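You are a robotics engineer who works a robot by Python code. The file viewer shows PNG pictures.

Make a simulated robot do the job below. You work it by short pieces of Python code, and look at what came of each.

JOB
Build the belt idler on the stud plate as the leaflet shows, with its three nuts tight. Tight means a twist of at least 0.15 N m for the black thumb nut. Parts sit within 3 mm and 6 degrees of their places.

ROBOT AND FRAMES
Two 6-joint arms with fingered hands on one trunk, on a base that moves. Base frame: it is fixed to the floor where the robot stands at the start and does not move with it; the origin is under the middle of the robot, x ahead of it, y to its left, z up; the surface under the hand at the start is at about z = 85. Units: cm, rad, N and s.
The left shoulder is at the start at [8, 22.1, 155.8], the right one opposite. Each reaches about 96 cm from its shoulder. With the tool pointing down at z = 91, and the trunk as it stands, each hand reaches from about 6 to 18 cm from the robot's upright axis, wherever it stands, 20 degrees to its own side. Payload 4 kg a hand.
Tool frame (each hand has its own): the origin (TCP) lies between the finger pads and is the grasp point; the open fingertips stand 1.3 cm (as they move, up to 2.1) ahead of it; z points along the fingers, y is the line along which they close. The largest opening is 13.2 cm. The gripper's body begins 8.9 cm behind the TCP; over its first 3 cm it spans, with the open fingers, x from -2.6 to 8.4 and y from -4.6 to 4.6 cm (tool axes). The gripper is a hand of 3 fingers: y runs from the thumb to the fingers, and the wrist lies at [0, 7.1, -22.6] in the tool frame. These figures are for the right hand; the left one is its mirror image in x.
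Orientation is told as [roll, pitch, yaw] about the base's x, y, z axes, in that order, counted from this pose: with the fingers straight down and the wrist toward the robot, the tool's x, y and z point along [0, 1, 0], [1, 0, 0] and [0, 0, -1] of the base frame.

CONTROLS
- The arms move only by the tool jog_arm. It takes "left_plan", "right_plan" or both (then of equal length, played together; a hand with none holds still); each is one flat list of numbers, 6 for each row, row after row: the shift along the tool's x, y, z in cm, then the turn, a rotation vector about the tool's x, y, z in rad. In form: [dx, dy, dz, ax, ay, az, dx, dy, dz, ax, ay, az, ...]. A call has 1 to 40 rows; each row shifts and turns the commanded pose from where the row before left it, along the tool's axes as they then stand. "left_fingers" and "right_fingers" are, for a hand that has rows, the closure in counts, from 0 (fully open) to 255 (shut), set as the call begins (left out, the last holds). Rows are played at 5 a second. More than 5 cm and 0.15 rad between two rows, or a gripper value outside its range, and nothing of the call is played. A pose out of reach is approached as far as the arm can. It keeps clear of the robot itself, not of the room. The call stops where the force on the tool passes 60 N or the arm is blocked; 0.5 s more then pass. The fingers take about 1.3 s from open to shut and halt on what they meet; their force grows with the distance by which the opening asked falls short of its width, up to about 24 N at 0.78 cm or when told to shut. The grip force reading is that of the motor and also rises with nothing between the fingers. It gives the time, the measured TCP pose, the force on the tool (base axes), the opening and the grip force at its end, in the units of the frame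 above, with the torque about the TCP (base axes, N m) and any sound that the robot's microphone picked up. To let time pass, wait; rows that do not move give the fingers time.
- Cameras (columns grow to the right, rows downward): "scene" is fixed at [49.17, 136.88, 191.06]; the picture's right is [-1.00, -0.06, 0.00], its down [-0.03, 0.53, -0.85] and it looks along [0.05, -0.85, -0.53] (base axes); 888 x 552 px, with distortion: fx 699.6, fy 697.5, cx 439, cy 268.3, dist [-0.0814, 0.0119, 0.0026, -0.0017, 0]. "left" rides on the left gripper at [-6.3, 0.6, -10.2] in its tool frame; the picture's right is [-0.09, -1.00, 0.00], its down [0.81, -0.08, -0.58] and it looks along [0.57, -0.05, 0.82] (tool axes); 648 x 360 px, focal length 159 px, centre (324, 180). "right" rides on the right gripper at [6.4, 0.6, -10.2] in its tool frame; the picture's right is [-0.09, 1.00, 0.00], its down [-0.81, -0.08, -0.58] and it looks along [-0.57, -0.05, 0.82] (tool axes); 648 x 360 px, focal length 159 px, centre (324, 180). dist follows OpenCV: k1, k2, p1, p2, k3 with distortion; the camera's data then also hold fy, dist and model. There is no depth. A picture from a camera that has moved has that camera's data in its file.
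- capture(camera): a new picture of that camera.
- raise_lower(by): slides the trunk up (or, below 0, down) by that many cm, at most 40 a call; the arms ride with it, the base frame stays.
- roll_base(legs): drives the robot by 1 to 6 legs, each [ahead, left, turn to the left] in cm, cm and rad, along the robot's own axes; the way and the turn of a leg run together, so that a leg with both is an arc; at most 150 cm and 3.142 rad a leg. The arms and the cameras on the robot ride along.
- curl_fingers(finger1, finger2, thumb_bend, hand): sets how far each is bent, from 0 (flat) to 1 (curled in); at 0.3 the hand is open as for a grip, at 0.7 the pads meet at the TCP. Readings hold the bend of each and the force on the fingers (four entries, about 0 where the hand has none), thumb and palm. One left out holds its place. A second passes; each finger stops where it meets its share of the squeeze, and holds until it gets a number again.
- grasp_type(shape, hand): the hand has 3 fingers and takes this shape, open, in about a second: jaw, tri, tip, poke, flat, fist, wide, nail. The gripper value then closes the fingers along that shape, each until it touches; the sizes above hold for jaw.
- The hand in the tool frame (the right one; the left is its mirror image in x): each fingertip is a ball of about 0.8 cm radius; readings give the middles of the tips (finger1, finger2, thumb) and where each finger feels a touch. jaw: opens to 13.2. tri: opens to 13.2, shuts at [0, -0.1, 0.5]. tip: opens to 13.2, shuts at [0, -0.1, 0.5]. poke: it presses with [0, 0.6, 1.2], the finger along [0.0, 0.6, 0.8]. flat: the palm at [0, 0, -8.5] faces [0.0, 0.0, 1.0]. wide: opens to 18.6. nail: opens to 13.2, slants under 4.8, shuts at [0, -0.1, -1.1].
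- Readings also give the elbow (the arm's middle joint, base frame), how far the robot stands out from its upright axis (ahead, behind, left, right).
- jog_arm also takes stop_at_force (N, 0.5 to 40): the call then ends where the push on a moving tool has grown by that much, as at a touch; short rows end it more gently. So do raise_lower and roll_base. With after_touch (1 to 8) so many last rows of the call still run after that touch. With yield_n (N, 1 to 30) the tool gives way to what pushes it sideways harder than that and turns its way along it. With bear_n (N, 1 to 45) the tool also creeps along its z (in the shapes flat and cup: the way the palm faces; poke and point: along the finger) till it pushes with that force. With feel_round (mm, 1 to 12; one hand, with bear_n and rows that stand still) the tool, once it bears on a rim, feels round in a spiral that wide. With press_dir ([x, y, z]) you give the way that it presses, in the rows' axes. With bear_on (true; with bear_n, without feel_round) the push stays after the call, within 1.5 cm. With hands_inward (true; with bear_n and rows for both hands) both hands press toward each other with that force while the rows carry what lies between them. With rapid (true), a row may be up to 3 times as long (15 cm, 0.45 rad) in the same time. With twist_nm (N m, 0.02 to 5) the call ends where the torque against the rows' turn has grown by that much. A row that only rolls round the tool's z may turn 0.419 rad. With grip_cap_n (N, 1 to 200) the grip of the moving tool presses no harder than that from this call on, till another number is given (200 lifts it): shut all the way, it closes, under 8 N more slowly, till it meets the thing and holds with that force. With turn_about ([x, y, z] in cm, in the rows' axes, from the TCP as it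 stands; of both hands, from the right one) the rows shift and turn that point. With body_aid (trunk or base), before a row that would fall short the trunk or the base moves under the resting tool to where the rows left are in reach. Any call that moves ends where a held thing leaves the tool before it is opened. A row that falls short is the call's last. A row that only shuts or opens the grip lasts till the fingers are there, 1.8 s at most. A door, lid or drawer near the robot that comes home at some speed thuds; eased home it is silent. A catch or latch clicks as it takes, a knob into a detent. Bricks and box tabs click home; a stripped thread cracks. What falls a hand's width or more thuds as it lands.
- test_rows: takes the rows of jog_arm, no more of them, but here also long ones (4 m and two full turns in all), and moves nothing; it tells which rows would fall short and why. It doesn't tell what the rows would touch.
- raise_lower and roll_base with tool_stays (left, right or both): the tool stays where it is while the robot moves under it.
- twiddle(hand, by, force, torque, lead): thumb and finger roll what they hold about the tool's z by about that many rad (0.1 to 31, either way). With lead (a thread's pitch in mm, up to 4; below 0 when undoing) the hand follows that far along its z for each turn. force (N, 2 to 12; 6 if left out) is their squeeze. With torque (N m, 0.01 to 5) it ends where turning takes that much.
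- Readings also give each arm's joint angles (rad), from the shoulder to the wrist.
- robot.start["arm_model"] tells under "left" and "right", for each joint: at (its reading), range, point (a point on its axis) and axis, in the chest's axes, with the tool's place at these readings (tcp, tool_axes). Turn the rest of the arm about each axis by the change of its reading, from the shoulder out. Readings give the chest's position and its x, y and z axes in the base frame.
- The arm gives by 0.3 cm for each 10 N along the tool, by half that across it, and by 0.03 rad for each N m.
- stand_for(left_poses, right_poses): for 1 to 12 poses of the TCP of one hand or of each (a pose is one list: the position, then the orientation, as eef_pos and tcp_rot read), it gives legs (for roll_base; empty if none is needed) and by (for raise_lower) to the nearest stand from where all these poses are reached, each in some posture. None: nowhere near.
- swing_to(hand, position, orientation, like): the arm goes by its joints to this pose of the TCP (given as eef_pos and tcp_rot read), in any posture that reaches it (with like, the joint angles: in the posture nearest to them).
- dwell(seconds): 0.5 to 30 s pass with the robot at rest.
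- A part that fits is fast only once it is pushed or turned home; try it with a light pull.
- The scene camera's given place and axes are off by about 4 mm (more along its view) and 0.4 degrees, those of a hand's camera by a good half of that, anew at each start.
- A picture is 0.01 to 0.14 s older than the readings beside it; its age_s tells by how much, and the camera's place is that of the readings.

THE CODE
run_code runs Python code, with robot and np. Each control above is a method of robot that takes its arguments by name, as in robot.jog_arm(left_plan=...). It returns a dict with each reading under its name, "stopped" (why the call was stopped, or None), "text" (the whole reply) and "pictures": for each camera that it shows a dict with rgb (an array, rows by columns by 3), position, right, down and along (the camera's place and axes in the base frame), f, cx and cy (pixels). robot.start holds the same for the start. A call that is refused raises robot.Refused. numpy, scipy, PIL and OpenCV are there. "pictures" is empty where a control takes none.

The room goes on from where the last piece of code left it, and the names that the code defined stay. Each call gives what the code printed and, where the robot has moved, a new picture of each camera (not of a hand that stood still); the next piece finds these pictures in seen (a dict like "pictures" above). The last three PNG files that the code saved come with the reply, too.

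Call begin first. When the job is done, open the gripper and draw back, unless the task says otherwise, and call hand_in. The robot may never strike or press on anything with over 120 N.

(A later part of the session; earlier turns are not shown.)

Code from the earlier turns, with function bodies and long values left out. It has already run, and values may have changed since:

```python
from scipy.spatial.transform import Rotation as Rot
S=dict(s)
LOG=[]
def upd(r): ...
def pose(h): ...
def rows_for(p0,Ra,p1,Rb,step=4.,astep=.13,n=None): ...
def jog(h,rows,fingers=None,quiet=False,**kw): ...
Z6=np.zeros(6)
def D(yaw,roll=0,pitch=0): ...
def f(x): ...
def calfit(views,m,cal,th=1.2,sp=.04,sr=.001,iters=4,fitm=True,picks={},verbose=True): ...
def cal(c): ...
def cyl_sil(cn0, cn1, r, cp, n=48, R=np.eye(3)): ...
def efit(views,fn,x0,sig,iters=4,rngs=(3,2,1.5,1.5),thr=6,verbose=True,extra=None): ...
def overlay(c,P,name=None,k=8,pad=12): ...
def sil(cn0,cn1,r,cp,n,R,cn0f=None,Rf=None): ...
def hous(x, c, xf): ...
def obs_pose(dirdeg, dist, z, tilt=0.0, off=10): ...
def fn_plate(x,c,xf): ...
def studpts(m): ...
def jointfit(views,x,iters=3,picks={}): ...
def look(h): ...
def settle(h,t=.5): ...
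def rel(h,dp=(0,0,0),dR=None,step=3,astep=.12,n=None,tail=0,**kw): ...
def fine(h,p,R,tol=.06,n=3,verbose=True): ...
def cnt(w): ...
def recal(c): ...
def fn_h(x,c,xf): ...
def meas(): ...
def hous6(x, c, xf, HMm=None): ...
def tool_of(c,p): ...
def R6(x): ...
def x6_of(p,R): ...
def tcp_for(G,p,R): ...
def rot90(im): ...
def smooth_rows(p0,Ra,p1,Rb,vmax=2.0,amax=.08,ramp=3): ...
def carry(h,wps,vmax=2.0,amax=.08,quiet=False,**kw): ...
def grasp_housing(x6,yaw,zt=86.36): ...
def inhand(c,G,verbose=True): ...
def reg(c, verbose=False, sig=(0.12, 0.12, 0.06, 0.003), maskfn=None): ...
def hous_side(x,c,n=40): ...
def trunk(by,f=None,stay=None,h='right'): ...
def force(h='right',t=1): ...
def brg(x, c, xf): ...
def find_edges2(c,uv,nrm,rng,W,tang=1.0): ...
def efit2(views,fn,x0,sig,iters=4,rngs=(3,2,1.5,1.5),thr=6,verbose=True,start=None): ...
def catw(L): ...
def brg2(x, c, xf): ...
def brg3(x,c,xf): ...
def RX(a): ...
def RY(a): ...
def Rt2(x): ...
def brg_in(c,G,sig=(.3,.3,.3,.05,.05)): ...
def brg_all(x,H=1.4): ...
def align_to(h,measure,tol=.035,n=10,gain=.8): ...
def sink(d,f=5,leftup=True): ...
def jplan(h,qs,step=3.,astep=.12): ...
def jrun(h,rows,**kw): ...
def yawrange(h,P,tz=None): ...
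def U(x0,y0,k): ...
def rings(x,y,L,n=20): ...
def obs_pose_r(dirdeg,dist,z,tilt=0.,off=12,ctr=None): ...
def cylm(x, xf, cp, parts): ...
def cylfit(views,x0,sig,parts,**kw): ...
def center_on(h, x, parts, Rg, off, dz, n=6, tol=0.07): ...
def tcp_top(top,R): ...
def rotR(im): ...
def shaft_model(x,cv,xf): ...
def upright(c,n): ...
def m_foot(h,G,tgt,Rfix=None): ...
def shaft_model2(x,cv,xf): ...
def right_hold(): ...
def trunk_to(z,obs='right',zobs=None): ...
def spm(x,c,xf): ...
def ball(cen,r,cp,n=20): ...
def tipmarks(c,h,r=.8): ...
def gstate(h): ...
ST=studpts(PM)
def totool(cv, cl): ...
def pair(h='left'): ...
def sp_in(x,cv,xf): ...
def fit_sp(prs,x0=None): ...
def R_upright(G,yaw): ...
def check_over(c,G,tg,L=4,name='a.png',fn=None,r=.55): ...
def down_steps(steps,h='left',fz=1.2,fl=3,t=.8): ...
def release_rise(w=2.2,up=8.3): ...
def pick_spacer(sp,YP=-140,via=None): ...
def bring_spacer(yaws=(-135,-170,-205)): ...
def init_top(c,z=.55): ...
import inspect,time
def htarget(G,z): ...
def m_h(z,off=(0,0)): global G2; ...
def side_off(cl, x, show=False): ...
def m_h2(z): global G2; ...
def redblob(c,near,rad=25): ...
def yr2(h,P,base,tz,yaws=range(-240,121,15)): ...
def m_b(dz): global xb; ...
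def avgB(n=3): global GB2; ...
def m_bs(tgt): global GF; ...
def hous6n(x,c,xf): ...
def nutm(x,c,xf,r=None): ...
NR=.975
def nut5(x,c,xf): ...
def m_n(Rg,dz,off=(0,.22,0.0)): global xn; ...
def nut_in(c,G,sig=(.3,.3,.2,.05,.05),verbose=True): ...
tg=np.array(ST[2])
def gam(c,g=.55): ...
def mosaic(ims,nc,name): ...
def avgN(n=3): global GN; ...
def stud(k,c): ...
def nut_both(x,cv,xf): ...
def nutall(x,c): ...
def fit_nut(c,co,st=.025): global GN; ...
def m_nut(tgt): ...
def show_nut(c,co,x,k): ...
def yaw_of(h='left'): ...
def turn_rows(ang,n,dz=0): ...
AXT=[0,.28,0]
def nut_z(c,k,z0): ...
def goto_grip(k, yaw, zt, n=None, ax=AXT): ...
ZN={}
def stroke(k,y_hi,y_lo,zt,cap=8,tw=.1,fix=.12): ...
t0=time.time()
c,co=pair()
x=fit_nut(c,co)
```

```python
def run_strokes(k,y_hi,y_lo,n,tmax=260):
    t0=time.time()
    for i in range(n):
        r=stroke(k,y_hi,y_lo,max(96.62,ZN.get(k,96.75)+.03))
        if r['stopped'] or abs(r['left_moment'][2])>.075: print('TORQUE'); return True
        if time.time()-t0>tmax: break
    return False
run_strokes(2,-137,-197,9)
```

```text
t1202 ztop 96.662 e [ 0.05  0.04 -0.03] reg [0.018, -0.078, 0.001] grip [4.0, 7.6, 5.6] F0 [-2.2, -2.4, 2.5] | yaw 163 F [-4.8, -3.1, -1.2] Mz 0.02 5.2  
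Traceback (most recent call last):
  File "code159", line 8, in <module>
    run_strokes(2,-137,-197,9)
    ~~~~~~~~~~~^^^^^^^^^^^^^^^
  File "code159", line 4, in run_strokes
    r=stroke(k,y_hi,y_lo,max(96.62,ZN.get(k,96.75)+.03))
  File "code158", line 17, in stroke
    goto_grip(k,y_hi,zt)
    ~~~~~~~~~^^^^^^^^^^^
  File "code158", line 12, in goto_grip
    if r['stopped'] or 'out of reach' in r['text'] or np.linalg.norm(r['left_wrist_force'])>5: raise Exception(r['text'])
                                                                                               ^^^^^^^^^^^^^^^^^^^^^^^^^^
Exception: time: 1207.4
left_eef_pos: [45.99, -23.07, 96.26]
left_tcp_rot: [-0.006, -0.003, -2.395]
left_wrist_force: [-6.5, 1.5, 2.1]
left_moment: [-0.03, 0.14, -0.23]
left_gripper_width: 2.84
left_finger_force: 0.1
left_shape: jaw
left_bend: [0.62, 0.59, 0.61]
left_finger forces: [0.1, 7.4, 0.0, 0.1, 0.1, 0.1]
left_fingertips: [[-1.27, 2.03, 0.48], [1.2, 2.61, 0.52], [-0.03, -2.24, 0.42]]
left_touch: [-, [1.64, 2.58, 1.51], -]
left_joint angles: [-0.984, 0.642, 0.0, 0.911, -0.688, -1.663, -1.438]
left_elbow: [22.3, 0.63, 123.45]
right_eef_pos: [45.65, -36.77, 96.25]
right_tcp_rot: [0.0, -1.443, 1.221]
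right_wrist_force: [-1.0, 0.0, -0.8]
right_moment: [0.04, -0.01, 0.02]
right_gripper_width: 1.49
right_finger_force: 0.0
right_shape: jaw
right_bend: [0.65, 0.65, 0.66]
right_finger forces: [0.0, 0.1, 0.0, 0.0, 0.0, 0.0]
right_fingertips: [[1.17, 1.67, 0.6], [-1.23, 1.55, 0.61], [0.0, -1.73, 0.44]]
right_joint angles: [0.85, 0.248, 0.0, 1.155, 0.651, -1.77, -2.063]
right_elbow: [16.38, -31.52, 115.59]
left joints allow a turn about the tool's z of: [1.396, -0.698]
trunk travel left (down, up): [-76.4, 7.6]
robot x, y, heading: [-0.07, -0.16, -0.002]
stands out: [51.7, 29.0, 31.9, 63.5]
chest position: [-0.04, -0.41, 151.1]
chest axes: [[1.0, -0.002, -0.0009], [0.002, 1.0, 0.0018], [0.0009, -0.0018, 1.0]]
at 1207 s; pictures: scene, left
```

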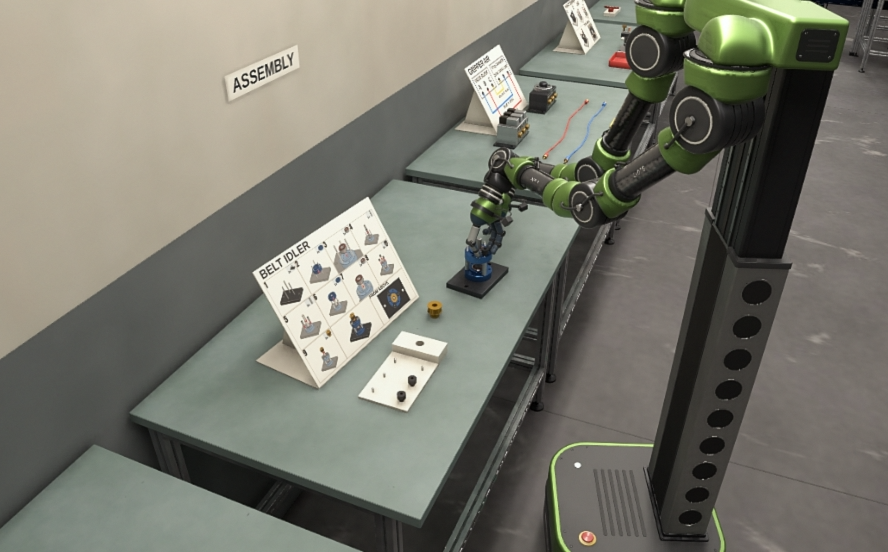

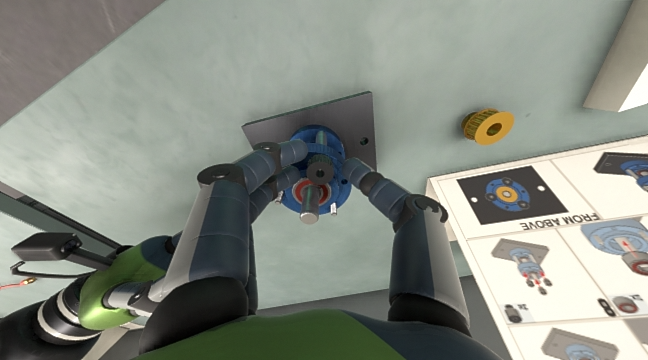

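```python
c=reg(look('left')); print(c['tp'],c['regd'])
trunk(.7,h='left'); force('left'); c,co=pair(); print(c['tp'],c['regd'],co['regd'],pose('left')[0],tool_of(c,tg))
for l in LOG[-7:]:
    print([x for x in l.split('\n') if x.startswith(('time','left_eef','left_wrist_force','left_touch','chest position'))])
```

```text
[ 45.98 -23.08  96.42] [ 0.   -0.   -0.06  0.  ]
left t 1208.4 pos [ 46.39 -23.13  97.18] rot [-0.002, -0.002, -2.39] F [-0.4, 0.6, 0.5] M [0.0, 0.03, -0.03] w 2.6 gf 0.0 stop None
   meanF [-0.09, 0.06, 0.0] M [0.02, 0.02, -0.01] fingers [0.0, 0.0, 0.0, 0.1, 0.0, 0.0] w 2.65
[ 46.29 -23.11  97.16] [ 0.03 -0.04 -0.09  0.  ] [-0.05 -0.1  -0.11 -0.  ] [ 46.37 -23.14  97.18] [-0.01  0.44  1.34]
['time: 1195.8', 'left_eef_pos: [46.13, -23.56, 96.69]', 'left_wrist_force: [-0.3, 0.1, 0.9]', 'left_touch: [-, -, [0.41, -2.31, 1.55]]', 'chest position: [0.19, -0.36, 151.17]']
['time: 1198.0', 'left_eef_pos: [46.24, -23.18, 96.67]', 'left_wrist_force: [-0.6, 0.0, 0.1]', 'chest position: [0.21, -0.41, 151.17]']
['time: 1199.9', 'left_eef_pos: [46.18, -23.23, 96.67]', 'left_wrist_force: [-2.2, -2.4, 2.5]', 'left_touch: [[-0.8, 0.81, 0.52], [0.93, 0.95, 0.9], [-0.05, -0.67, 0.35]]', 'chest position: [0.32, -0.4, 151.16]']
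['time: 1202.1', 'left_eef_pos: [46.17, -23.48, 96.71]', 'left_wrist_force: [-4.8, -3.1, -1.2]', 'left_touch: [[-0.81, 0.95, 0.56], [0.76, 0.83, 0.62], [-0.05, -0.76, 0.27]]', 'chest position: [0.22, -0.4, 151.06]']
['time: 1205.2', 'left_eef_pos: [46.18, -23.48, 96.74]', 'left_wrist_force: [-0.4, -0.2, 2.9]', 'left_touch: [-, -, [0.38, -2.41, 1.46]]', 'chest position: [0.18, -0.24, 151.09]']
['time: 1207.4', 'left_eef_pos: [45.99, -23.07, 96.26]', 'left_wrist_force: [-6.5, 1.5, 2.1]', 'left_touch: [-, [1.64, 2.58, 1.51], -]', 'chest position: [-0.04, -0.41, 151.1]']
['time: 1208.4', 'left_eef_pos: [46.39, -23.13, 97.18]', 'left_wrist_force: [-0.4, 0.6, 0.5]', 'chest position: [0.26, -0.47, 151.7]']
at 1210 s; pictures: scene, right, left
```

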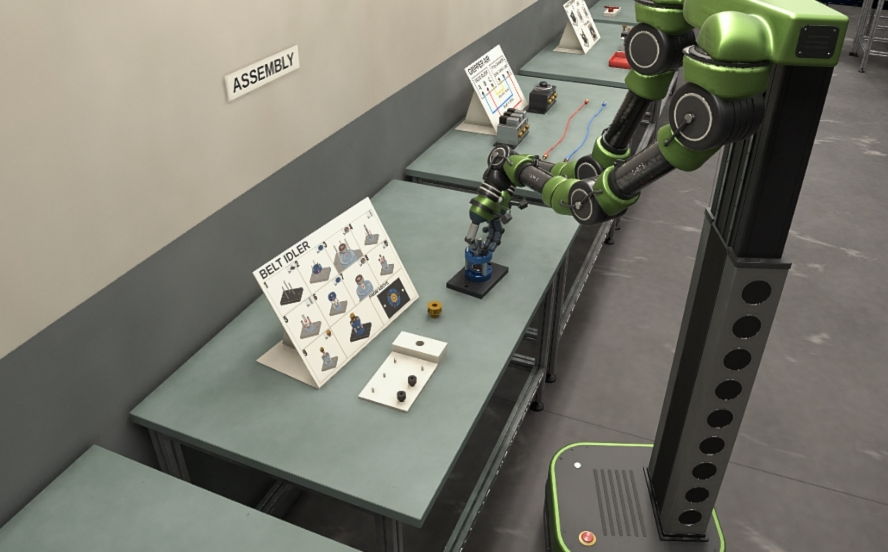

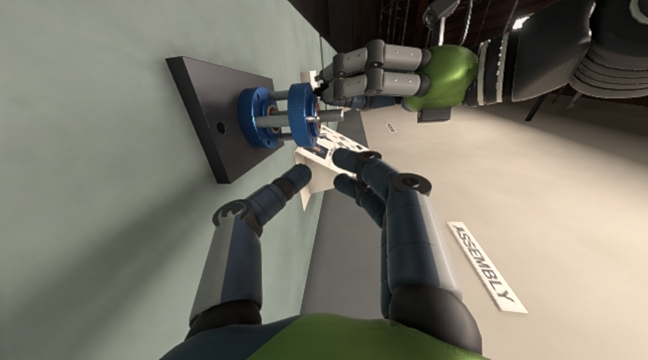

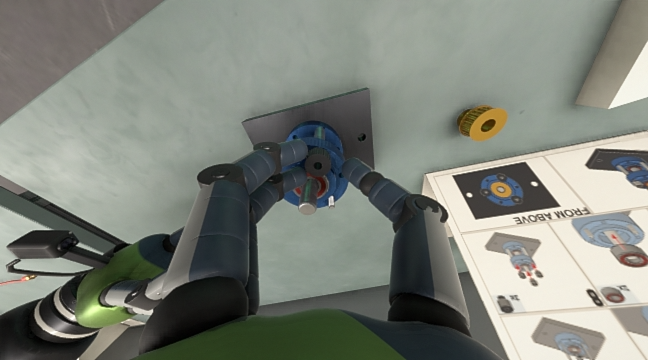

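```python
def stroke(k,y_hi,y_lo,zt,cap=8,tw=.1,fix=.12,lift=True):
    if lift: jog('left',[Z6,[0,0,-.25,0,0,0]],fingers=cnt(2.6),quiet=True)
    goto_grip(k,y_hi,zt+.04)
    c=reg(look('left')); e=tool_of(c,np.r_[ST[k][:2],zt])-AXT
    for j in range(2):
        if np.linalg.norm(e[:2])>fix or abs(e[2])>.11:
            goto_grip(k,y_hi,zt); c=reg(look('left')); e=tool_of(c,np.r_[ST[k][:2],zt])-AXT
    ZN[k]=nut_z(c,k,ZN.get(k,96.75))
    r0=jog('left',[Z6]*3,fingers=255,grip_cap_n=cap,quiet=True); f0=S['left_finger forces']; F0=r0['left_wrist_force']
    ang=np.radians(y_hi-y_lo); n=int(np.ceil(ang/.14))
    r=jog('left',turn_rows(ang,n)+[Z6],turn_about=AXT,twist_nm=tw,quiet=True)
    print('t%.0f ztop %.3f e'%(S['time'],ZN[k]),np.round(e,2),'reg',np.round(c['regd'][[0,1,3]],3).tolist(),'grip',f0[:2]+f0[4:5],'F0',F0,'| yaw %.0f z %.2f'%(yaw_of(),S['left_eef_pos'][2]),'F',r['left_wrist_force'],'Mz',r['left_moment'][2],S['left_finger forces'][4],r['stopped'] or '',r.get('heard') or '')
    if 'out of reach' in r['text']: raise Exception(r['text'])
    return r
def run_strokes(k,y_hi,y_lo,n,zt=96.88,tmax=260):
    t0=time.time()
    for i in range(n):
        r=stroke(k,y_hi,y_lo,zt)
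        if r['stopped'] or abs(r['left_moment'][2])>.075: print('TORQUE'); return True
        if time.time()-t0>tmax: break
    return False
run_strokes(2,-139,-195,9)
```

```text
t1216 ztop 96.661 e [-0.04 -0.01  0.01] reg [-0.015, 0.085, -0.001] grip [5.1, 3.8, 5.8] F0 [-2.0, -1.3, -0.6] | yaw 165 z 96.73 F [-3.0, -3.8, 0.1] Mz 0.08 5.8  
TORQUE
at 1216 s; pictures: scene, left
```

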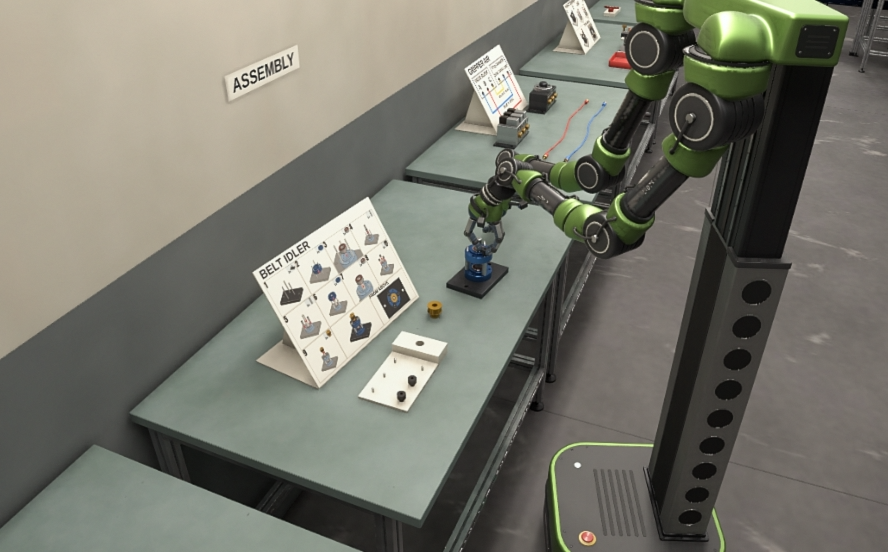

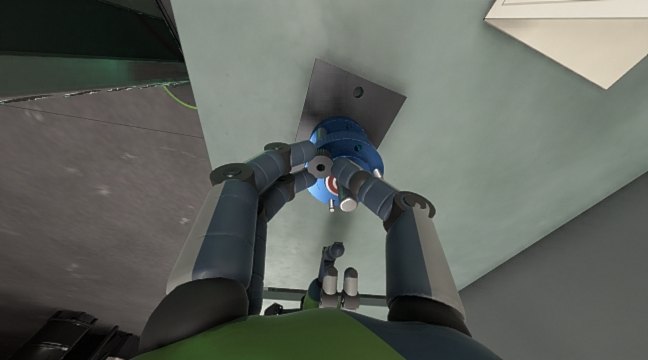

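```python
def torque(n=6,k=None):
    L=[]
    for i in range(n):
        r=upd(robot.dwell(seconds=.5)); L.append(np.r_[r['left_mean force'],r['left_moment']])
    L=np.array(L); m=L.mean(0); R=pose('left')[1]; d=R@np.array(AXT)/100
    Mz=m[5]-np.cross(d,m[:3])[2]
    print('   F',np.round(m[:3],2),'M',np.round(m[3:],3).tolist(),'about stud %.3f'%Mz,'Mz list',L[:,5].tolist(),S['left_finger forces'])
    return Mz
torque(); gstate('left')
c,co=pair(); x=fit_nut(c,co); print(x[:3]-tg); show_nut(c,co,x,2)
```

```text
F [-2.81 -3.73 -0.1 ] M [-0.023, 0.02, 0.03] about stud 0.018 Mz list [0.03, 0.04, 0.01, 0.02, 0.05, 0.03] [3.9, 6.5, 0.0, 0.0, 6.0, 0.1]
   tips [[-1.32, 1.34, 0.54], [1.21, 1.24, 0.63], [0.06, -1.43, 0.38]] F [3.9, 6.5, 0.0, 0.0, 6.0, 0.1] gf 7.8 w 1.03 touch [[-0.86, 0.86, 0.6], [0.73, 0.92, 0.61], [-0.02, -0.78, 0.47]]
[-0.01  0.05  0.9 ]
at 1219 s; pictures: scene, a.png
```

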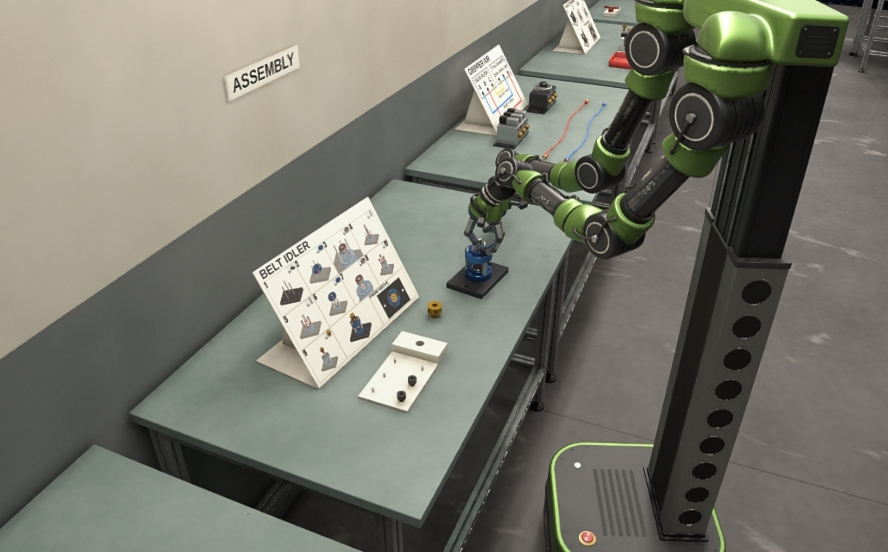

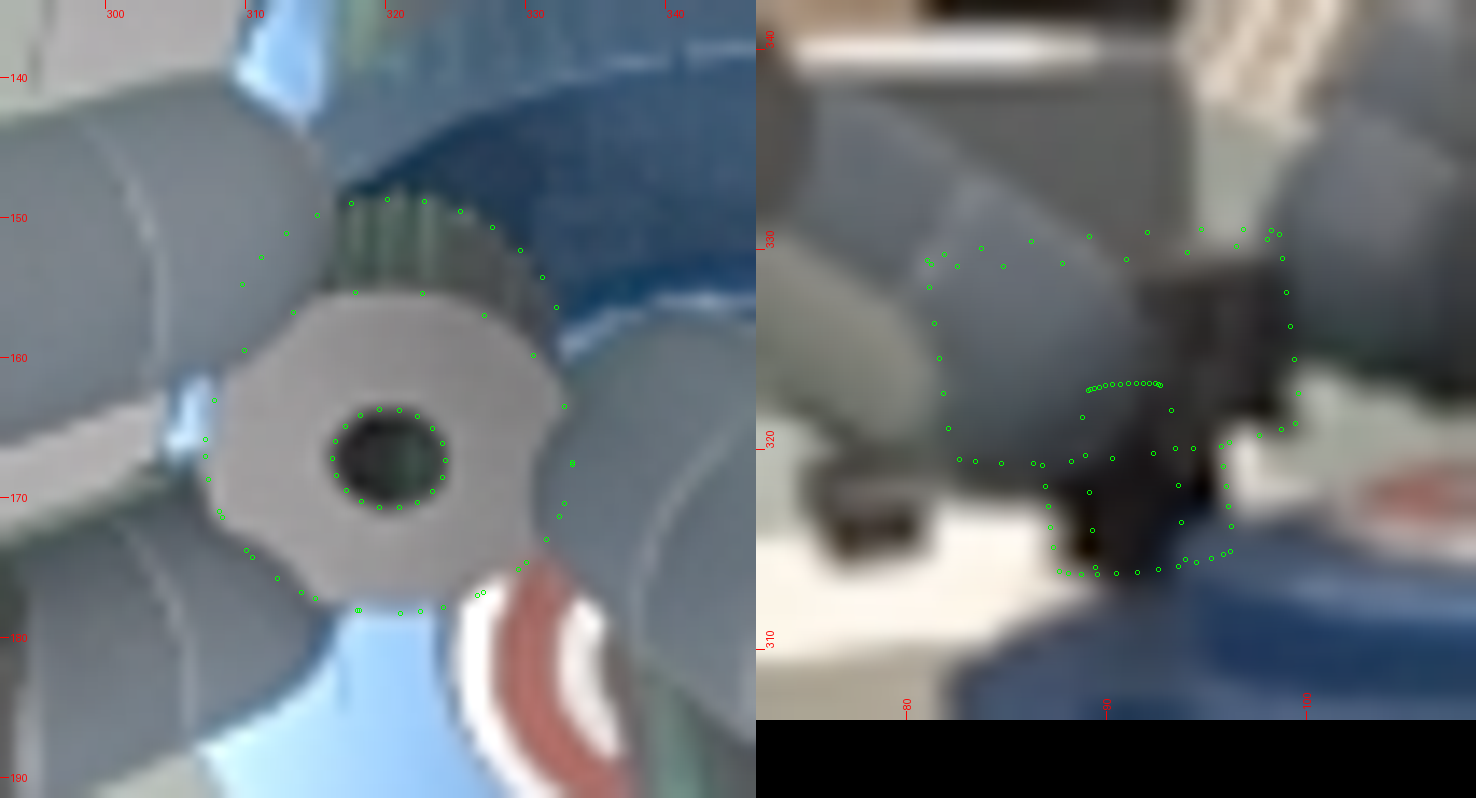

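```python
AXT[0]=-.04
def run_strokes(k,y_hi,y_lo,n,zt=96.88,tmax=260):
    t0=time.time()
    for i in range(n):
        r=stroke(k,y_hi,y_lo,zt)
        if r['stopped'] or abs(r['left_moment'][2])>.065:
            if torque(3)>.05 or r['stopped']: print('TORQUE'); return True
        if time.time()-t0>tmax: break
    return False
run_strokes(2,-139,-195,10)
```

```text
t1228 ztop 96.656 e [-0.01 -0.1   0.04] reg [0.107, 0.072, 0.0] grip [3.4, 3.8, 5.2] F0 [0.6, -1.5, 0.6] | yaw 165 z 96.72 F [-2.6, -1.0, 0.0] Mz 0.02 5.9  
t1236 ztop 96.662 e [-0.04 -0.03 -0.06] reg [-0.028, -0.031, -0.0] grip [3.3, 2.3, 6.2] F0 [1.1, 1.2, 0.7] | yaw 165 z 96.68 F [-2.4, -3.3, -0.1] Mz 0.01 6.1  
t1244 ztop 96.642 e [ 0.04 -0.06 -0.  ] reg [0.1, 0.083, 0.001] grip [3.2, 2.9, 5.7] F0 [0.3, 0.1, -1.5] | yaw 165 z 96.70 F [0.1, -2.8, 0.1] Mz 0.01 7.7  
t1252 ztop 96.589 e [-0.03 -0.02 -0.04] reg [-0.024, 0.015, 0.001] grip [3.7, 2.5, 5.8] F0 [0.5, -0.1, 0.3] | yaw 165 z 96.85 F [-2.8, -2.8, 0.3] Mz 0.07 6.3  
   F [-3.67 -3.32  0.13] M [-0.007, 0.02, 0.053] about stud 0.041 Mz list [0.07, 0.08, 0.01] [5.9, 6.5, 0.0, 0.1, 6.3, 0.0]
t1262 ztop 96.592 e [-0.12  0.02  0.02] reg [-0.074, 0.055, 0.001] grip [2.8, 4.1, 5.5] F0 [0.4, -1.8, 0.7] | yaw 165 z 96.78 F [-0.6, -2.5, 0.6] Mz 0.0 7.1  
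t1270 ztop 96.589 e [ 0.   -0.09 -0.03] reg [0.028, 0.066, 0.001] grip [3.3, 3.9, 8.1] F0 [0.1, 1.3, 0.9] | yaw 165 z 96.84 F [1.0, -0.3, -1.9] Mz 0.03 4.8  
t1277 ztop 96.573 e [ 0.07 -0.05  0.06] reg [0.085, 0.027, -0.0] grip [4.0, 2.5, 6.1] F0 [0.2, 0.3, 0.5] | yaw 165 z 96.80 F [-1.9, 1.9, -0.5] Mz 0.04 6.4  
t1284 ztop 96.535 e [0.07 0.   0.08] reg [0.032, 0.035, -0.0] grip [4.3, 3.9, 7.0] F0 [0.8, 0.0, 0.7] | yaw 165 z 96.79 F [-1.2, 0.4, 0.7] Mz 0.01 5.6  
t1292 ztop 96.561 e [ 0.04 -0.09 -0.01] reg [0.087, 0.099, 0.001] grip [2.8, 2.7, 5.8] F0 [-0.6, 0.8, 0.3] | yaw 165 z 96.77 F [0.9, -0.4, 0.0] Mz 0.05 5.0  
t1299 ztop 96.517 e [-0.04 -0.04  0.05] reg [0.138, 0.021, 0.001] grip [2.9, 2.4, 5.6] F0 [0.5, 0.1, 0.5] | yaw 165 z 96.75 F [-1.5, 1.0, -0.4] Mz 0.04 4.4
at 1299 s; pictures: scene
```

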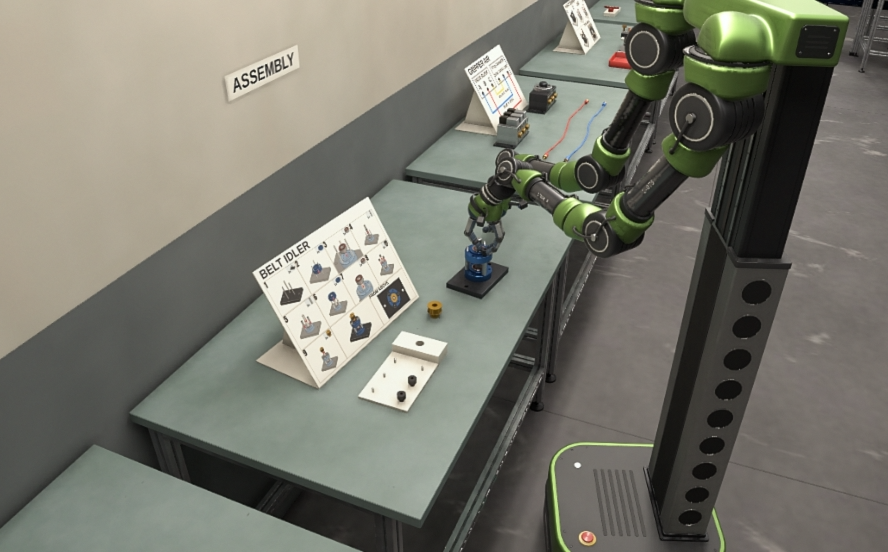

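```python
run_strokes(2,-139,-195,10,zt=96.85)
```

```text
t1307 ztop 96.497 e [-0.04  0.05 -0.04] reg [0.091, 0.095, 0.001] grip [3.7, 2.4, 4.8] F0 [-0.8, -0.5, 0.0] | yaw 165 z 96.74 F [0.2, -2.2, 0.5] Mz 0.03 7.5  
t1315 ztop 96.473 e [ 0.01 -0.09  0.05] reg [0.161, -0.065, 0.001] grip [3.1, 2.1, 5.3] F0 [0.8, -0.1, -1.7] | yaw 165 z 96.68 F [-0.7, 1.9, 0.4] Mz 0.02 7.6  
t1323 ztop 96.447 e [-0.01 -0.05  0.07] reg [0.156, 0.113, 0.001] grip [3.0, 2.4, 4.4] F0 [-0.2, 0.0, 0.0] | yaw 165 z 96.75 F [-2.5, -2.7, -0.2] Mz 0.03 6.4  
t1330 ztop 96.424 e [-0.07 -0.02  0.02] reg [0.058, 0.047, -0.0] grip [2.6, 2.6, 4.1] F0 [0.0, -1.3, -0.6] | yaw 165 z 96.74 F [-1.8, -2.7, 1.4] Mz 0.03 5.3  
t1338 ztop 96.491 e [-0.08 -0.02  0.02] reg [0.11, 0.087, 0.001] grip [3.8, 2.2, 5.6] F0 [0.8, -0.5, 0.0] | yaw 165 z 96.69 F [-2.0, -2.2, -0.3] Mz 0.0 6.8  
t1346 ztop 96.459 e [ 0.08 -0.06 -0.02] reg [0.052, -0.035, 0.001] grip [3.2, 2.4, 4.8] F0 [0.3, -0.3, 0.4] | yaw 165 z 96.80 F [0.4, -1.1, -0.1] Mz 0.02 6.7  
t1355 ztop 96.431 e [-0.01  0.05  0.08] reg [0.085, 0.063, 0.0] grip [3.8, 3.0, 4.2] F0 [-1.5, -1.8, -0.3] | yaw 165 z 96.87 F [-3.2, -1.1, 1.1] Mz 0.04 4.6  
t1363 ztop 96.420 e [-0.06 -0.09  0.01] reg [-0.041, 0.124, -0.0] grip [3.8, 2.3, 6.1] F0 [0.3, -0.2, 0.6] | yaw 165 z 96.64 F [-0.7, -1.5, -0.1] Mz 0.09 7.7  
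   F [-0.79 -1.42  0.12] M [-0.007, 0.04, 0.09] about stud 0.085 Mz list [0.08, 0.11, 0.08] [4.8, 6.0, 0.0, 0.0, 7.4, 0.0]
TORQUE
at 1365 s; pictures: scene
```

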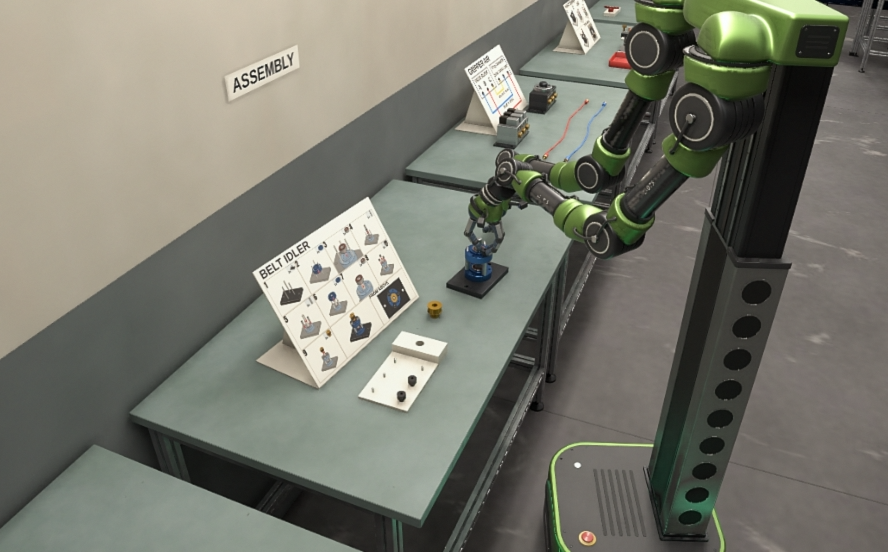

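```python
def regrip(k,yaw,zt,cap):
    jog('left',[Z6,[0,0,-.25,0,0,0]],fingers=cnt(2.6),quiet=True)
    goto_grip(k,yaw,zt+.2)
    for j in range(4):
        goto_grip(k,yaw,zt); c=reg(settle('left')); e=tool_of(c,np.r_[ST[k][:2],zt])-AXT
        if np.linalg.norm(e[:2])<.08 and abs(e[2])<.08: break
    print('e',np.round(e,2),'regd',np.round(c['regd'],3),'ztop',nut_z(c,k,96.42)); torque(3)
    jog('left',[Z6]*6,fingers=255,grip_cap_n=cap,quiet=True); gstate('left'); return torque(3)
regrip(2,-152,96.65,20)
for i in range(4):
    r=jog('left',turn_rows(.07,2)+[Z6],turn_about=AXT,quiet=True); print('yaw %.1f'%yaw_of(),r['stopped'],r.get('heard')); M=torque(3)
    if M>.2: break
gstate('left'); c=reg(look('left')); print(c['regd'])
```

```text
e [0.06 0.04 0.01] regd [ 0.06 -0.13  0.04  0.  ] ztop 96.4402732553375
   F [ 0.02  0.08 -0.06] M [0.017, -0.01, 0.023] about stud 0.024 Mz list [0.04, 0.04, -0.01] [0.0, 0.0, 0.0, 0.1, 0.0, 0.1]
   tips [[-1.18, 1.54, 0.59], [1.12, 1.25, 0.56], [-0.07, -1.05, 0.3]] F [9.4, 9.9, 0.1, 0.1, 18.4, 0.1] gf 20.1 w 1.22 touch [[-0.84, 1.1, 0.47], [0.91, 0.99, 0.67], [-0.08, -0.64, 0.3]]
   F [ 1.27  0.97 -0.25] M [-0.01, 0.047, -0.06] about stud -0.059 Mz list [-0.05, -0.08, -0.05] [9.4, 10.0, 0.0, 0.1, 18.5, 0.0]
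yaw -155.8 None None
   F [-0.3  -0.51 -0.03] M [-0.033, 0.033, 0.05] about stud 0.049 Mz list [0.04, 0.06, 0.05] [10.2, 10.1, 0.0, 0.1, 17.3, 0.0]
yaw -159.9 None None
   F [ 2.38 -0.84 -0.3 ] M [-0.007, 0.04, 0.083] about stud 0.080 Mz list [0.09, 0.1, 0.06] [9.5, 11.0, 0.0, 0.0, 18.9, 0.0]
yaw -163.5 None None
   F [ 0.61 -0.1   0.14] M [-0.02, 0.023, 0.083] about stud 0.083 Mz list [0.06, 0.09, 0.1] [10.9, 10.4, 0.0, 0.0, 18.1, 0.0]
yaw -167.6 None None
   F [ 2.28 -0.04 -0.35] M [-0.007, 0.01, 0.077] about stud 0.076 Mz list [0.07, 0.09, 0.07] [10.4, 9.1, 0.0, 0.1, 18.9, 0.0]
   tips [[-1.18, 1.31, 0.51], [1.12, 1.13, 0.49], [0.01, -1.29, 0.32]] F [10.4, 9.1, 0.0, 0.1, 18.9, 0.0] gf 19.7 w 1.13 touch [[-0.97, 0.99, 0.46], [0.7, 0.91, 0.48], [-0.05, -0.54, 0.24]]
[ 0.   -0.05 -0.01 -0.  ]
at 1384 s; pictures: scene, left
```

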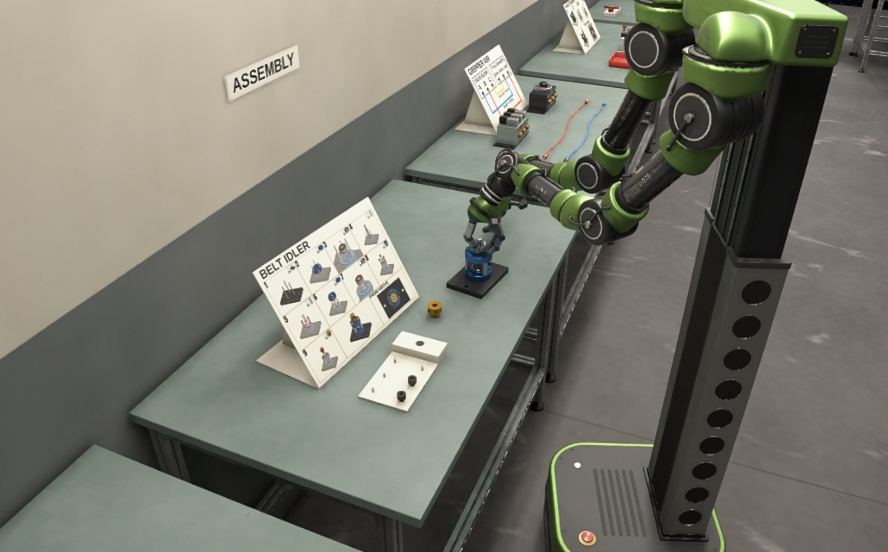

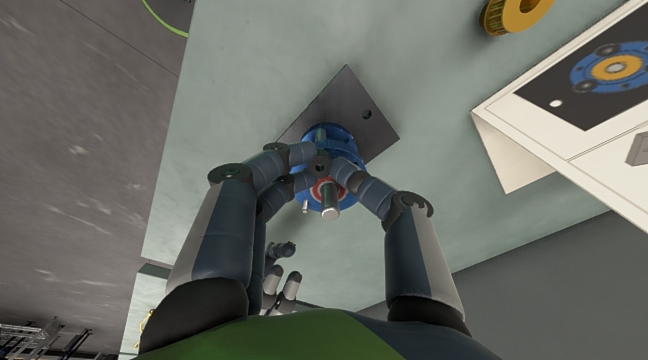

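```python
for i in range(3):
    r=jog('left',turn_rows(.12,2)+[Z6],turn_about=AXT,quiet=True); print('yaw %.1f'%yaw_of(),r['stopped'],r.get('heard'),r['left_moment']); M=torque(4)
    if M>.2: break
gstate('left'); c=reg(look('left')); print(c['regd'],c['tp'])
overlay(gam(c,.6),tipmarks(c,'left',.3),'a.png',k=16,pad=14)
```

```text
yaw -174.8 None None [-0.04, 0.05, 0.07]
   F [ 3.05 -2.13 -0.12] M [-0.008, -0.008, 0.073] about stud 0.067 Mz list [0.08, 0.07, 0.08, 0.06] [9.6, 10.4, 0.0, 0.0, 19.0, 0.1]
yaw 178.8 None None [0.0, 0.0, 0.07]
   F [-0.22 -0.58 -0.08] M [-0.002, 0.005, 0.092] about stud 0.091 Mz list [0.08, 0.11, 0.08, 0.1] [11.8, 10.5, 0.0, 0.0, 17.5, 0.0]
yaw 171.5 None None [-0.01, 0.02, 0.1]
   F [-0.46 -2.81 -0.08] M [-0.018, 0.018, 0.09] about stud 0.082 Mz list [0.13, 0.09, 0.08, 0.06] [11.2, 12.2, 0.0, 0.0, 17.9, 0.0]
   tips [[-1.16, 1.44, 0.41], [1.12, 1.13, 0.49], [0.01, -1.29, 0.32]] F [11.2, 12.2, 0.0, 0.0, 17.9, 0.0] gf 20.3 w 1.14 touch [[-0.89, 0.97, 0.37], [0.74, 0.91, 0.53], [0.09, -0.51, 0.26]]
[-0.03  0.06 -0.05 -0.  ] [ 46.28 -23.52  96.56]
at 1393 s; pictures: scene, left, a.png
```

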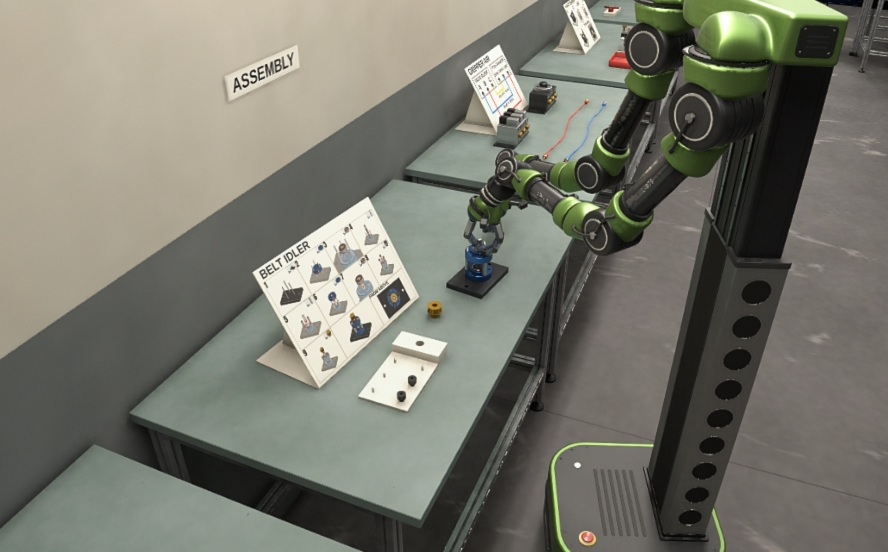

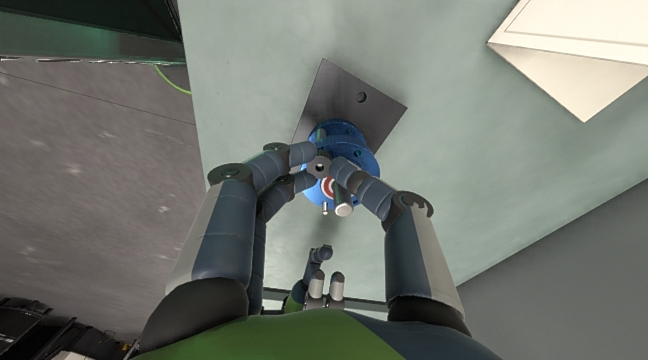

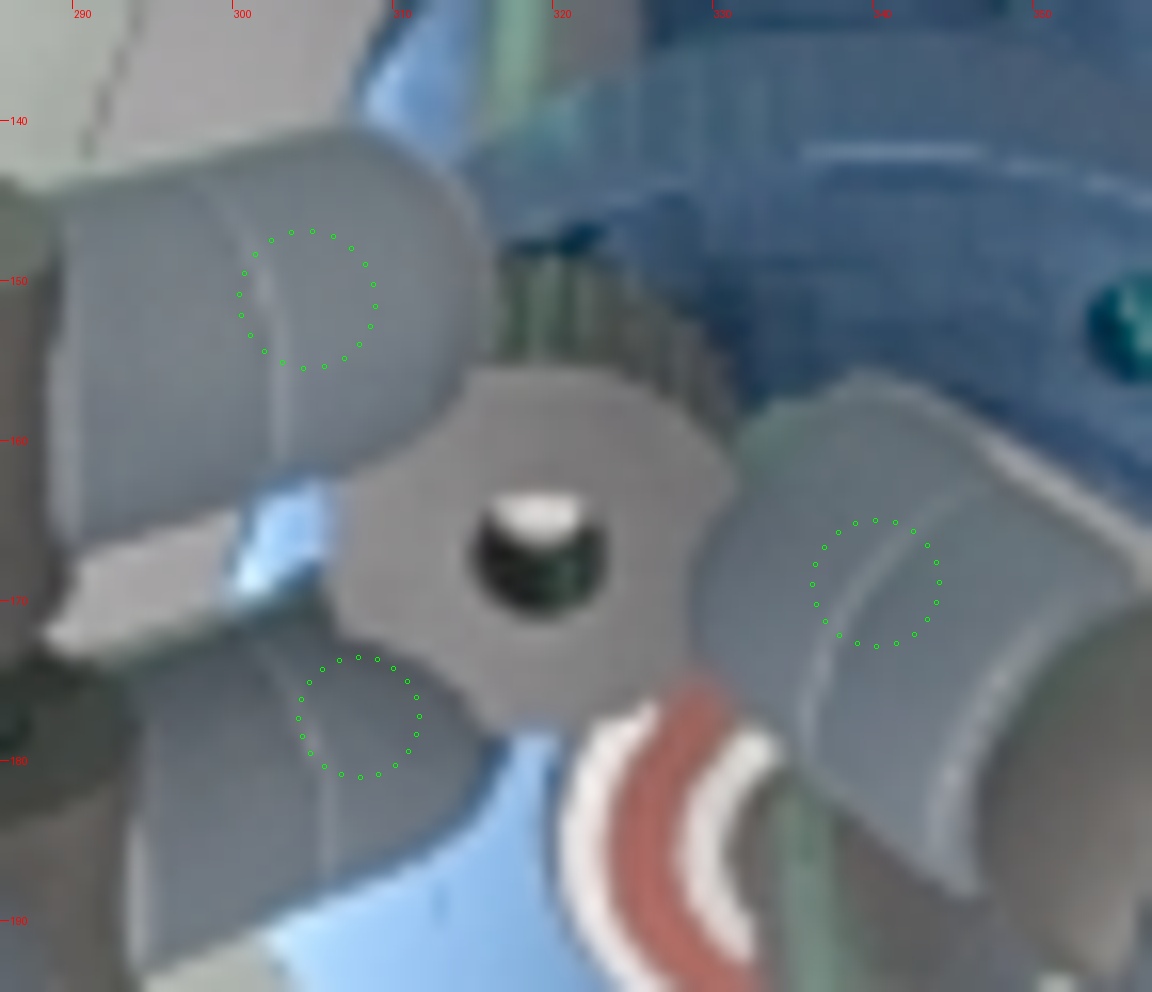

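```python
def tight_stroke(k,y0,y1,step=.14,lim=.2,cap=20,zt=96.68):
    regrip(k,y0,zt,cap)
    n=int(round(np.radians(y0-y1)/step))
    for i in range(n):
        r=jog('left',turn_rows(step,2)+[Z6],turn_about=AXT,quiet=True); print('yaw %.1f'%yaw_of(),r['stopped'] or '',r.get('heard') or '',r['left_moment'][2]); M=torque(3)
        if M>lim: break
    c=reg(look('left')); print('regd',np.round(c['regd'],4).tolist(),c['tp']); return M
M=tight_stroke(2,-143,-191)
```

```text
e [ 0.02 -0.08 -0.05] regd [0.13 0.04 0.   0.  ] ztop 96.39578697386439
   F [ 0.03 -0.13 -0.06] M [0.007, -0.017, -0.007] about stud -0.007 Mz list [0.03, -0.04, -0.01] [0.0, 0.1, 0.0, 0.0, 0.1, 0.1]
   tips [[-1.2, 1.32, 0.42], [1.25, 1.27, 0.38], [0.03, -1.32, 0.29]] F [9.5, 9.0, 0.0, 0.0, 17.2, 0.1] gf 19.8 w 1.45 touch [[-0.79, 1.06, 0.35], [0.92, 0.87, 0.51], [-0.03, -0.68, 0.21]]
   F [-0.37  2.64 -0.14] M [-0.037, 0.043, -0.017] about stud -0.010 Mz list [0.0, -0.05, 0.0] [9.4, 9.1, 0.0, 0.0, 17.3, 0.0]
yaw -150.7   0.0
   F [-0.51  1.94  0.38] M [-0.01, 0.047, 0.027] about stud 0.032 Mz list [0.05, 0.02, 0.01] [8.1, 4.4, 0.0, 0.1, 10.3, 0.0]
yaw -158.4   0.07
   F [-0.5   0.17 -0.04] M [-0.007, 0.007, 0.053] about stud 0.054 Mz list [0.05, 0.04, 0.07] [10.9, 7.6, 0.0, 0.1, 15.2, 0.0]
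yaw -166.6   0.12
   F [-0.46 -2.41 -0.22] M [-0.027, 0.013, 0.11] about stud 0.103 Mz list [0.13, 0.1, 0.1] [10.8, 9.1, 0.0, 0.0, 15.1, 0.0]
yaw -174.5   0.12
   F [-0.37 -3.87 -0.12] M [0.0, 0.033, 0.127] about stud 0.116 Mz list [0.13, 0.11, 0.14] [10.6, 9.9, 0.0, 0.1, 15.5, 0.1]
yaw 177.3   0.16
   F [-1.07 -3.61  0.2 ] M [-0.017, 0.03, 0.113] about stud 0.103 Mz list [0.08, 0.14, 0.12] [11.0, 10.6, 0.0, 0.0, 15.9, 0.1]
yaw 169.5   0.1
   F [-2.8  -2.6   0.05] M [-0.047, 0.017, 0.147] about stud 0.137 Mz list [0.14, 0.17, 0.13] [11.9, 11.5, 0.1, 0.0, 14.4, 0.0]
regd [-0.0001, 0.0139, 0.0251, -0.0012] [ 46.25 -23.52  96.62]
at 1419 s; pictures: scene
```

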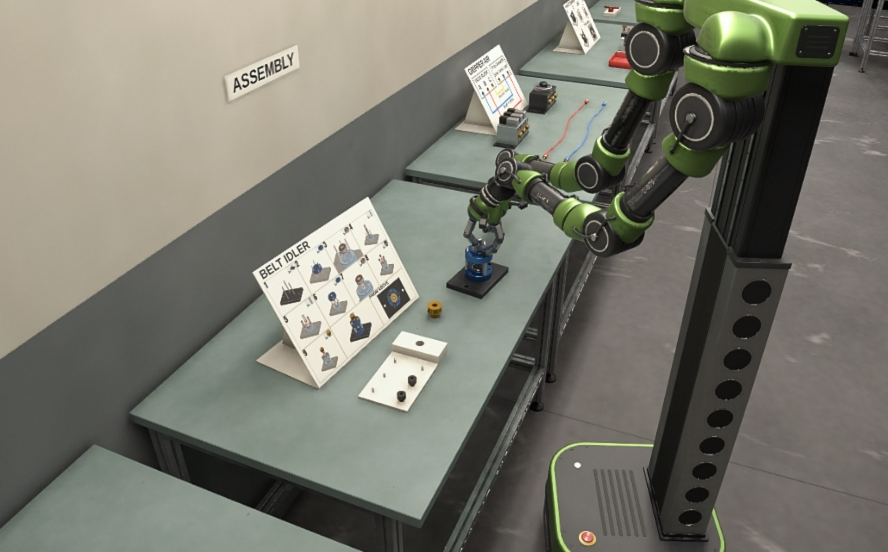

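```python
M=tight_stroke(2,-143,-191,lim=.22,cap=200,zt=96.62)
```

```text
e [-0.01  0.04 -0.03] regd [0.16 0.06 0.05 0.  ] ztop 96.38738038750004
   F [ 0.09 -0.17  0.16] M [-0.013, -0.003, 0.013] about stud 0.013 Mz list [0.01, 0.02, 0.01] [0.1, 0.0, 0.0, 0.0, 0.0, 0.1]
   tips [[-1.16, 1.27, 0.48], [1.18, 1.5, 0.32], [-0.04, -1.13, 0.3]] F [9.8, 14.0, 0.1, 0.1, 19.4, 0.0] gf 24.0 w 1.44 touch [[-0.84, 1.02, 0.34], [1.09, 1.14, 0.82], [0.1, -0.59, 0.3]]
   F [-1.67  4.32  0.13] M [-0.003, 0.097, -0.03] about stud -0.017 Mz list [-0.03, -0.03, -0.03] [9.9, 14.0, 0.0, 0.1, 19.3, 0.1]
yaw -150.9   0.05
   F [-0.04  2.74 -0.06] M [0.017, 0.07, 0.033] about stud 0.041 Mz list [0.04, 0.05, 0.01] [14.0, 9.4, 0.0, 0.0, 20.8, 0.0]
yaw -159.0   0.12
   F [-0.12  1.59  0.12] M [0.003, 0.04, 0.06] about stud 0.064 Mz list [0.06, 0.07, 0.05] [14.5, 11.5, 0.0, 0.0, 20.0, 0.1]
yaw -166.8   0.16
   F [ 2.52  0.55 -2.14] M [0.007, -0.013, 0.13] about stud 0.131 Mz list [0.12, 0.12, 0.15] [14.4, 14.3, 0.0, 0.0, 20.7, 0.0]
yaw -175.0   0.16
   F [ 2.58 -0.47 -3.11] M [-0.043, -0.017, 0.16] about stud 0.159 Mz list [0.16, 0.14, 0.18] [14.1, 15.6, 0.0, 0.1, 20.6, 0.1]
yaw 177.3   0.17
   F [ 2.78 -0.58 -2.96] M [-0.01, -0.017, 0.163] about stud 0.163 Mz list [0.16, 0.16, 0.17] [14.3, 16.6, 0.1, 0.0, 20.6, 0.0]
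yaw 169.3   0.18
   F [ 1.93 -1.04 -0.26] M [-0.06, -0.01, 0.187] about stud 0.186 Mz list [0.19, 0.17, 0.2] [15.3, 20.0, 0.0, 0.0, 20.4, 0.0]
regd [0.0355, 0.0381, 0.0523, -0.0013] [ 46.33 -23.49  96.59]
at 1446 s; pictures: scene
```

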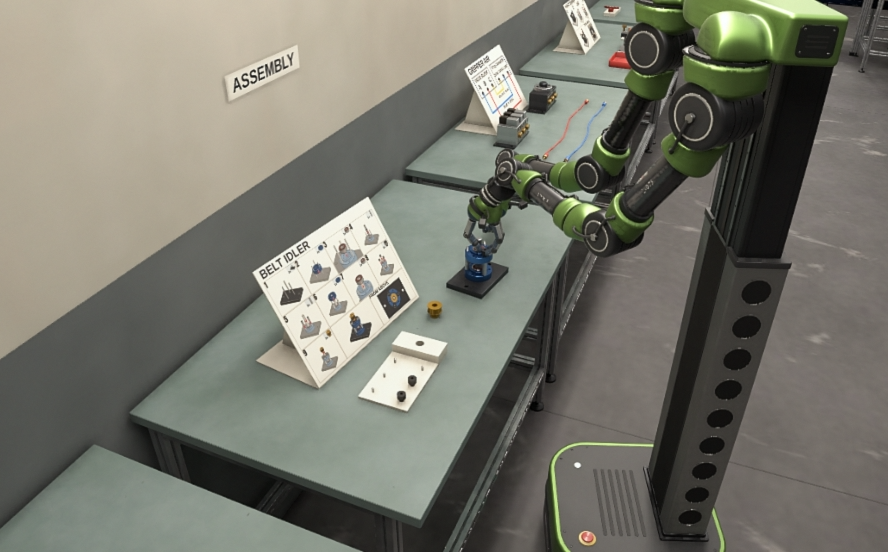

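```python
M=tight_stroke(2,-142,-194,step=.13,lim=.225,cap=200,zt=96.64); gstate('left')
```

```text
e [ 0.01 -0.03  0.04] regd [0.01 0.12 0.   0.  ] ztop 96.39211953118195
   F [-0.03  0.    0.01] M [0.01, -0.003, -0.017] about stud -0.017 Mz list [-0.02, -0.04, 0.01] [0.0, 0.0, 0.0, 0.0, 0.1, 0.0]
   tips [[-1.21, 1.03, 0.49], [1.19, 1.15, 0.6], [-0.06, -0.99, 0.32]] F [10.5, 15.7, 0.0, 0.1, 21.1, 0.0] gf 23.9 w 0.76 touch [[-0.72, 0.89, 1.24], [1.1, 1.0, 0.88], [0.12, -0.59, 0.27]]
   F [-2.74  3.76  0.48] M [-0.027, 0.183, -0.037] about stud -0.024 Mz list [-0.04, -0.03, -0.04] [11.3, 15.6, 0.1, 0.0, 21.1, 0.0]
yaw -149.1   0.04
   F [-2.17  1.3   0.18] M [0.033, 0.203, 0.047] about stud 0.052 Mz list [0.04, 0.05, 0.05] [17.5, 17.3, 0.0, 0.0, 22.0, 0.0]
yaw -156.8   0.15
   F [-0.06 -2.91  0.04] M [-0.067, 0.017, 0.09] about stud 0.082 Mz list [0.07, 0.11, 0.09] [14.6, 19.3, 0.1, 0.1, 19.8, 0.0]
yaw -164.0   0.13
   F [-0.82 -1.3  -1.2 ] M [-0.087, -0.03, 0.137] about stud 0.133 Mz list [0.14, 0.13, 0.14] [18.3, 19.1, 0.1, 0.0, 19.2, 0.0]
yaw -171.4   0.23
   F [-0.54 -4.01 -3.17] M [-0.103, -0.043, 0.2] about stud 0.189 Mz list [0.2, 0.17, 0.23] [18.6, 22.1, 0.0, 0.1, 19.5, 0.0]
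yaw -178.7   0.21
   F [-4.46 -2.71 -0.66] M [-0.11, 0.04, 0.217] about stud 0.208 Mz list [0.22, 0.21, 0.22] [19.1, 21.0, 0.1, 0.1, 19.0, 0.0]
yaw 173.8   0.22
   F [ 0.72  0.73 -3.51] M [-0.073, -0.043, 0.13] about stud 0.132 Mz list [0.15, 0.14, 0.1] [21.5, 17.9, 0.0, 0.0, 19.3, 0.0]
yaw 166.3   0.12
   F [ 0.    0.86 -3.28] M [-0.08, -0.043, 0.073] about stud 0.076 Mz list [0.08, 0.08, 0.06] [23.3, 16.2, 0.1, 0.1, 18.9, 0.1]
regd [0.121, 0.0562, 0.004, -0.0023] [ 46.18 -23.27  96.53]
   tips [[-1.2, 1.08, 0.53], [1.2, 0.77, 0.56], [-0.03, -1.13, 0.39]] F [23.3, 16.2, 0.1, 0.1, 18.9, 0.1] gf 23.9 w 0.54 touch [[-0.8, 1.0, 0.82], [0.64, 0.81, 0.98], [-0.03, -0.68, 0.48]]
at 1475 s; pictures: scene, left
```

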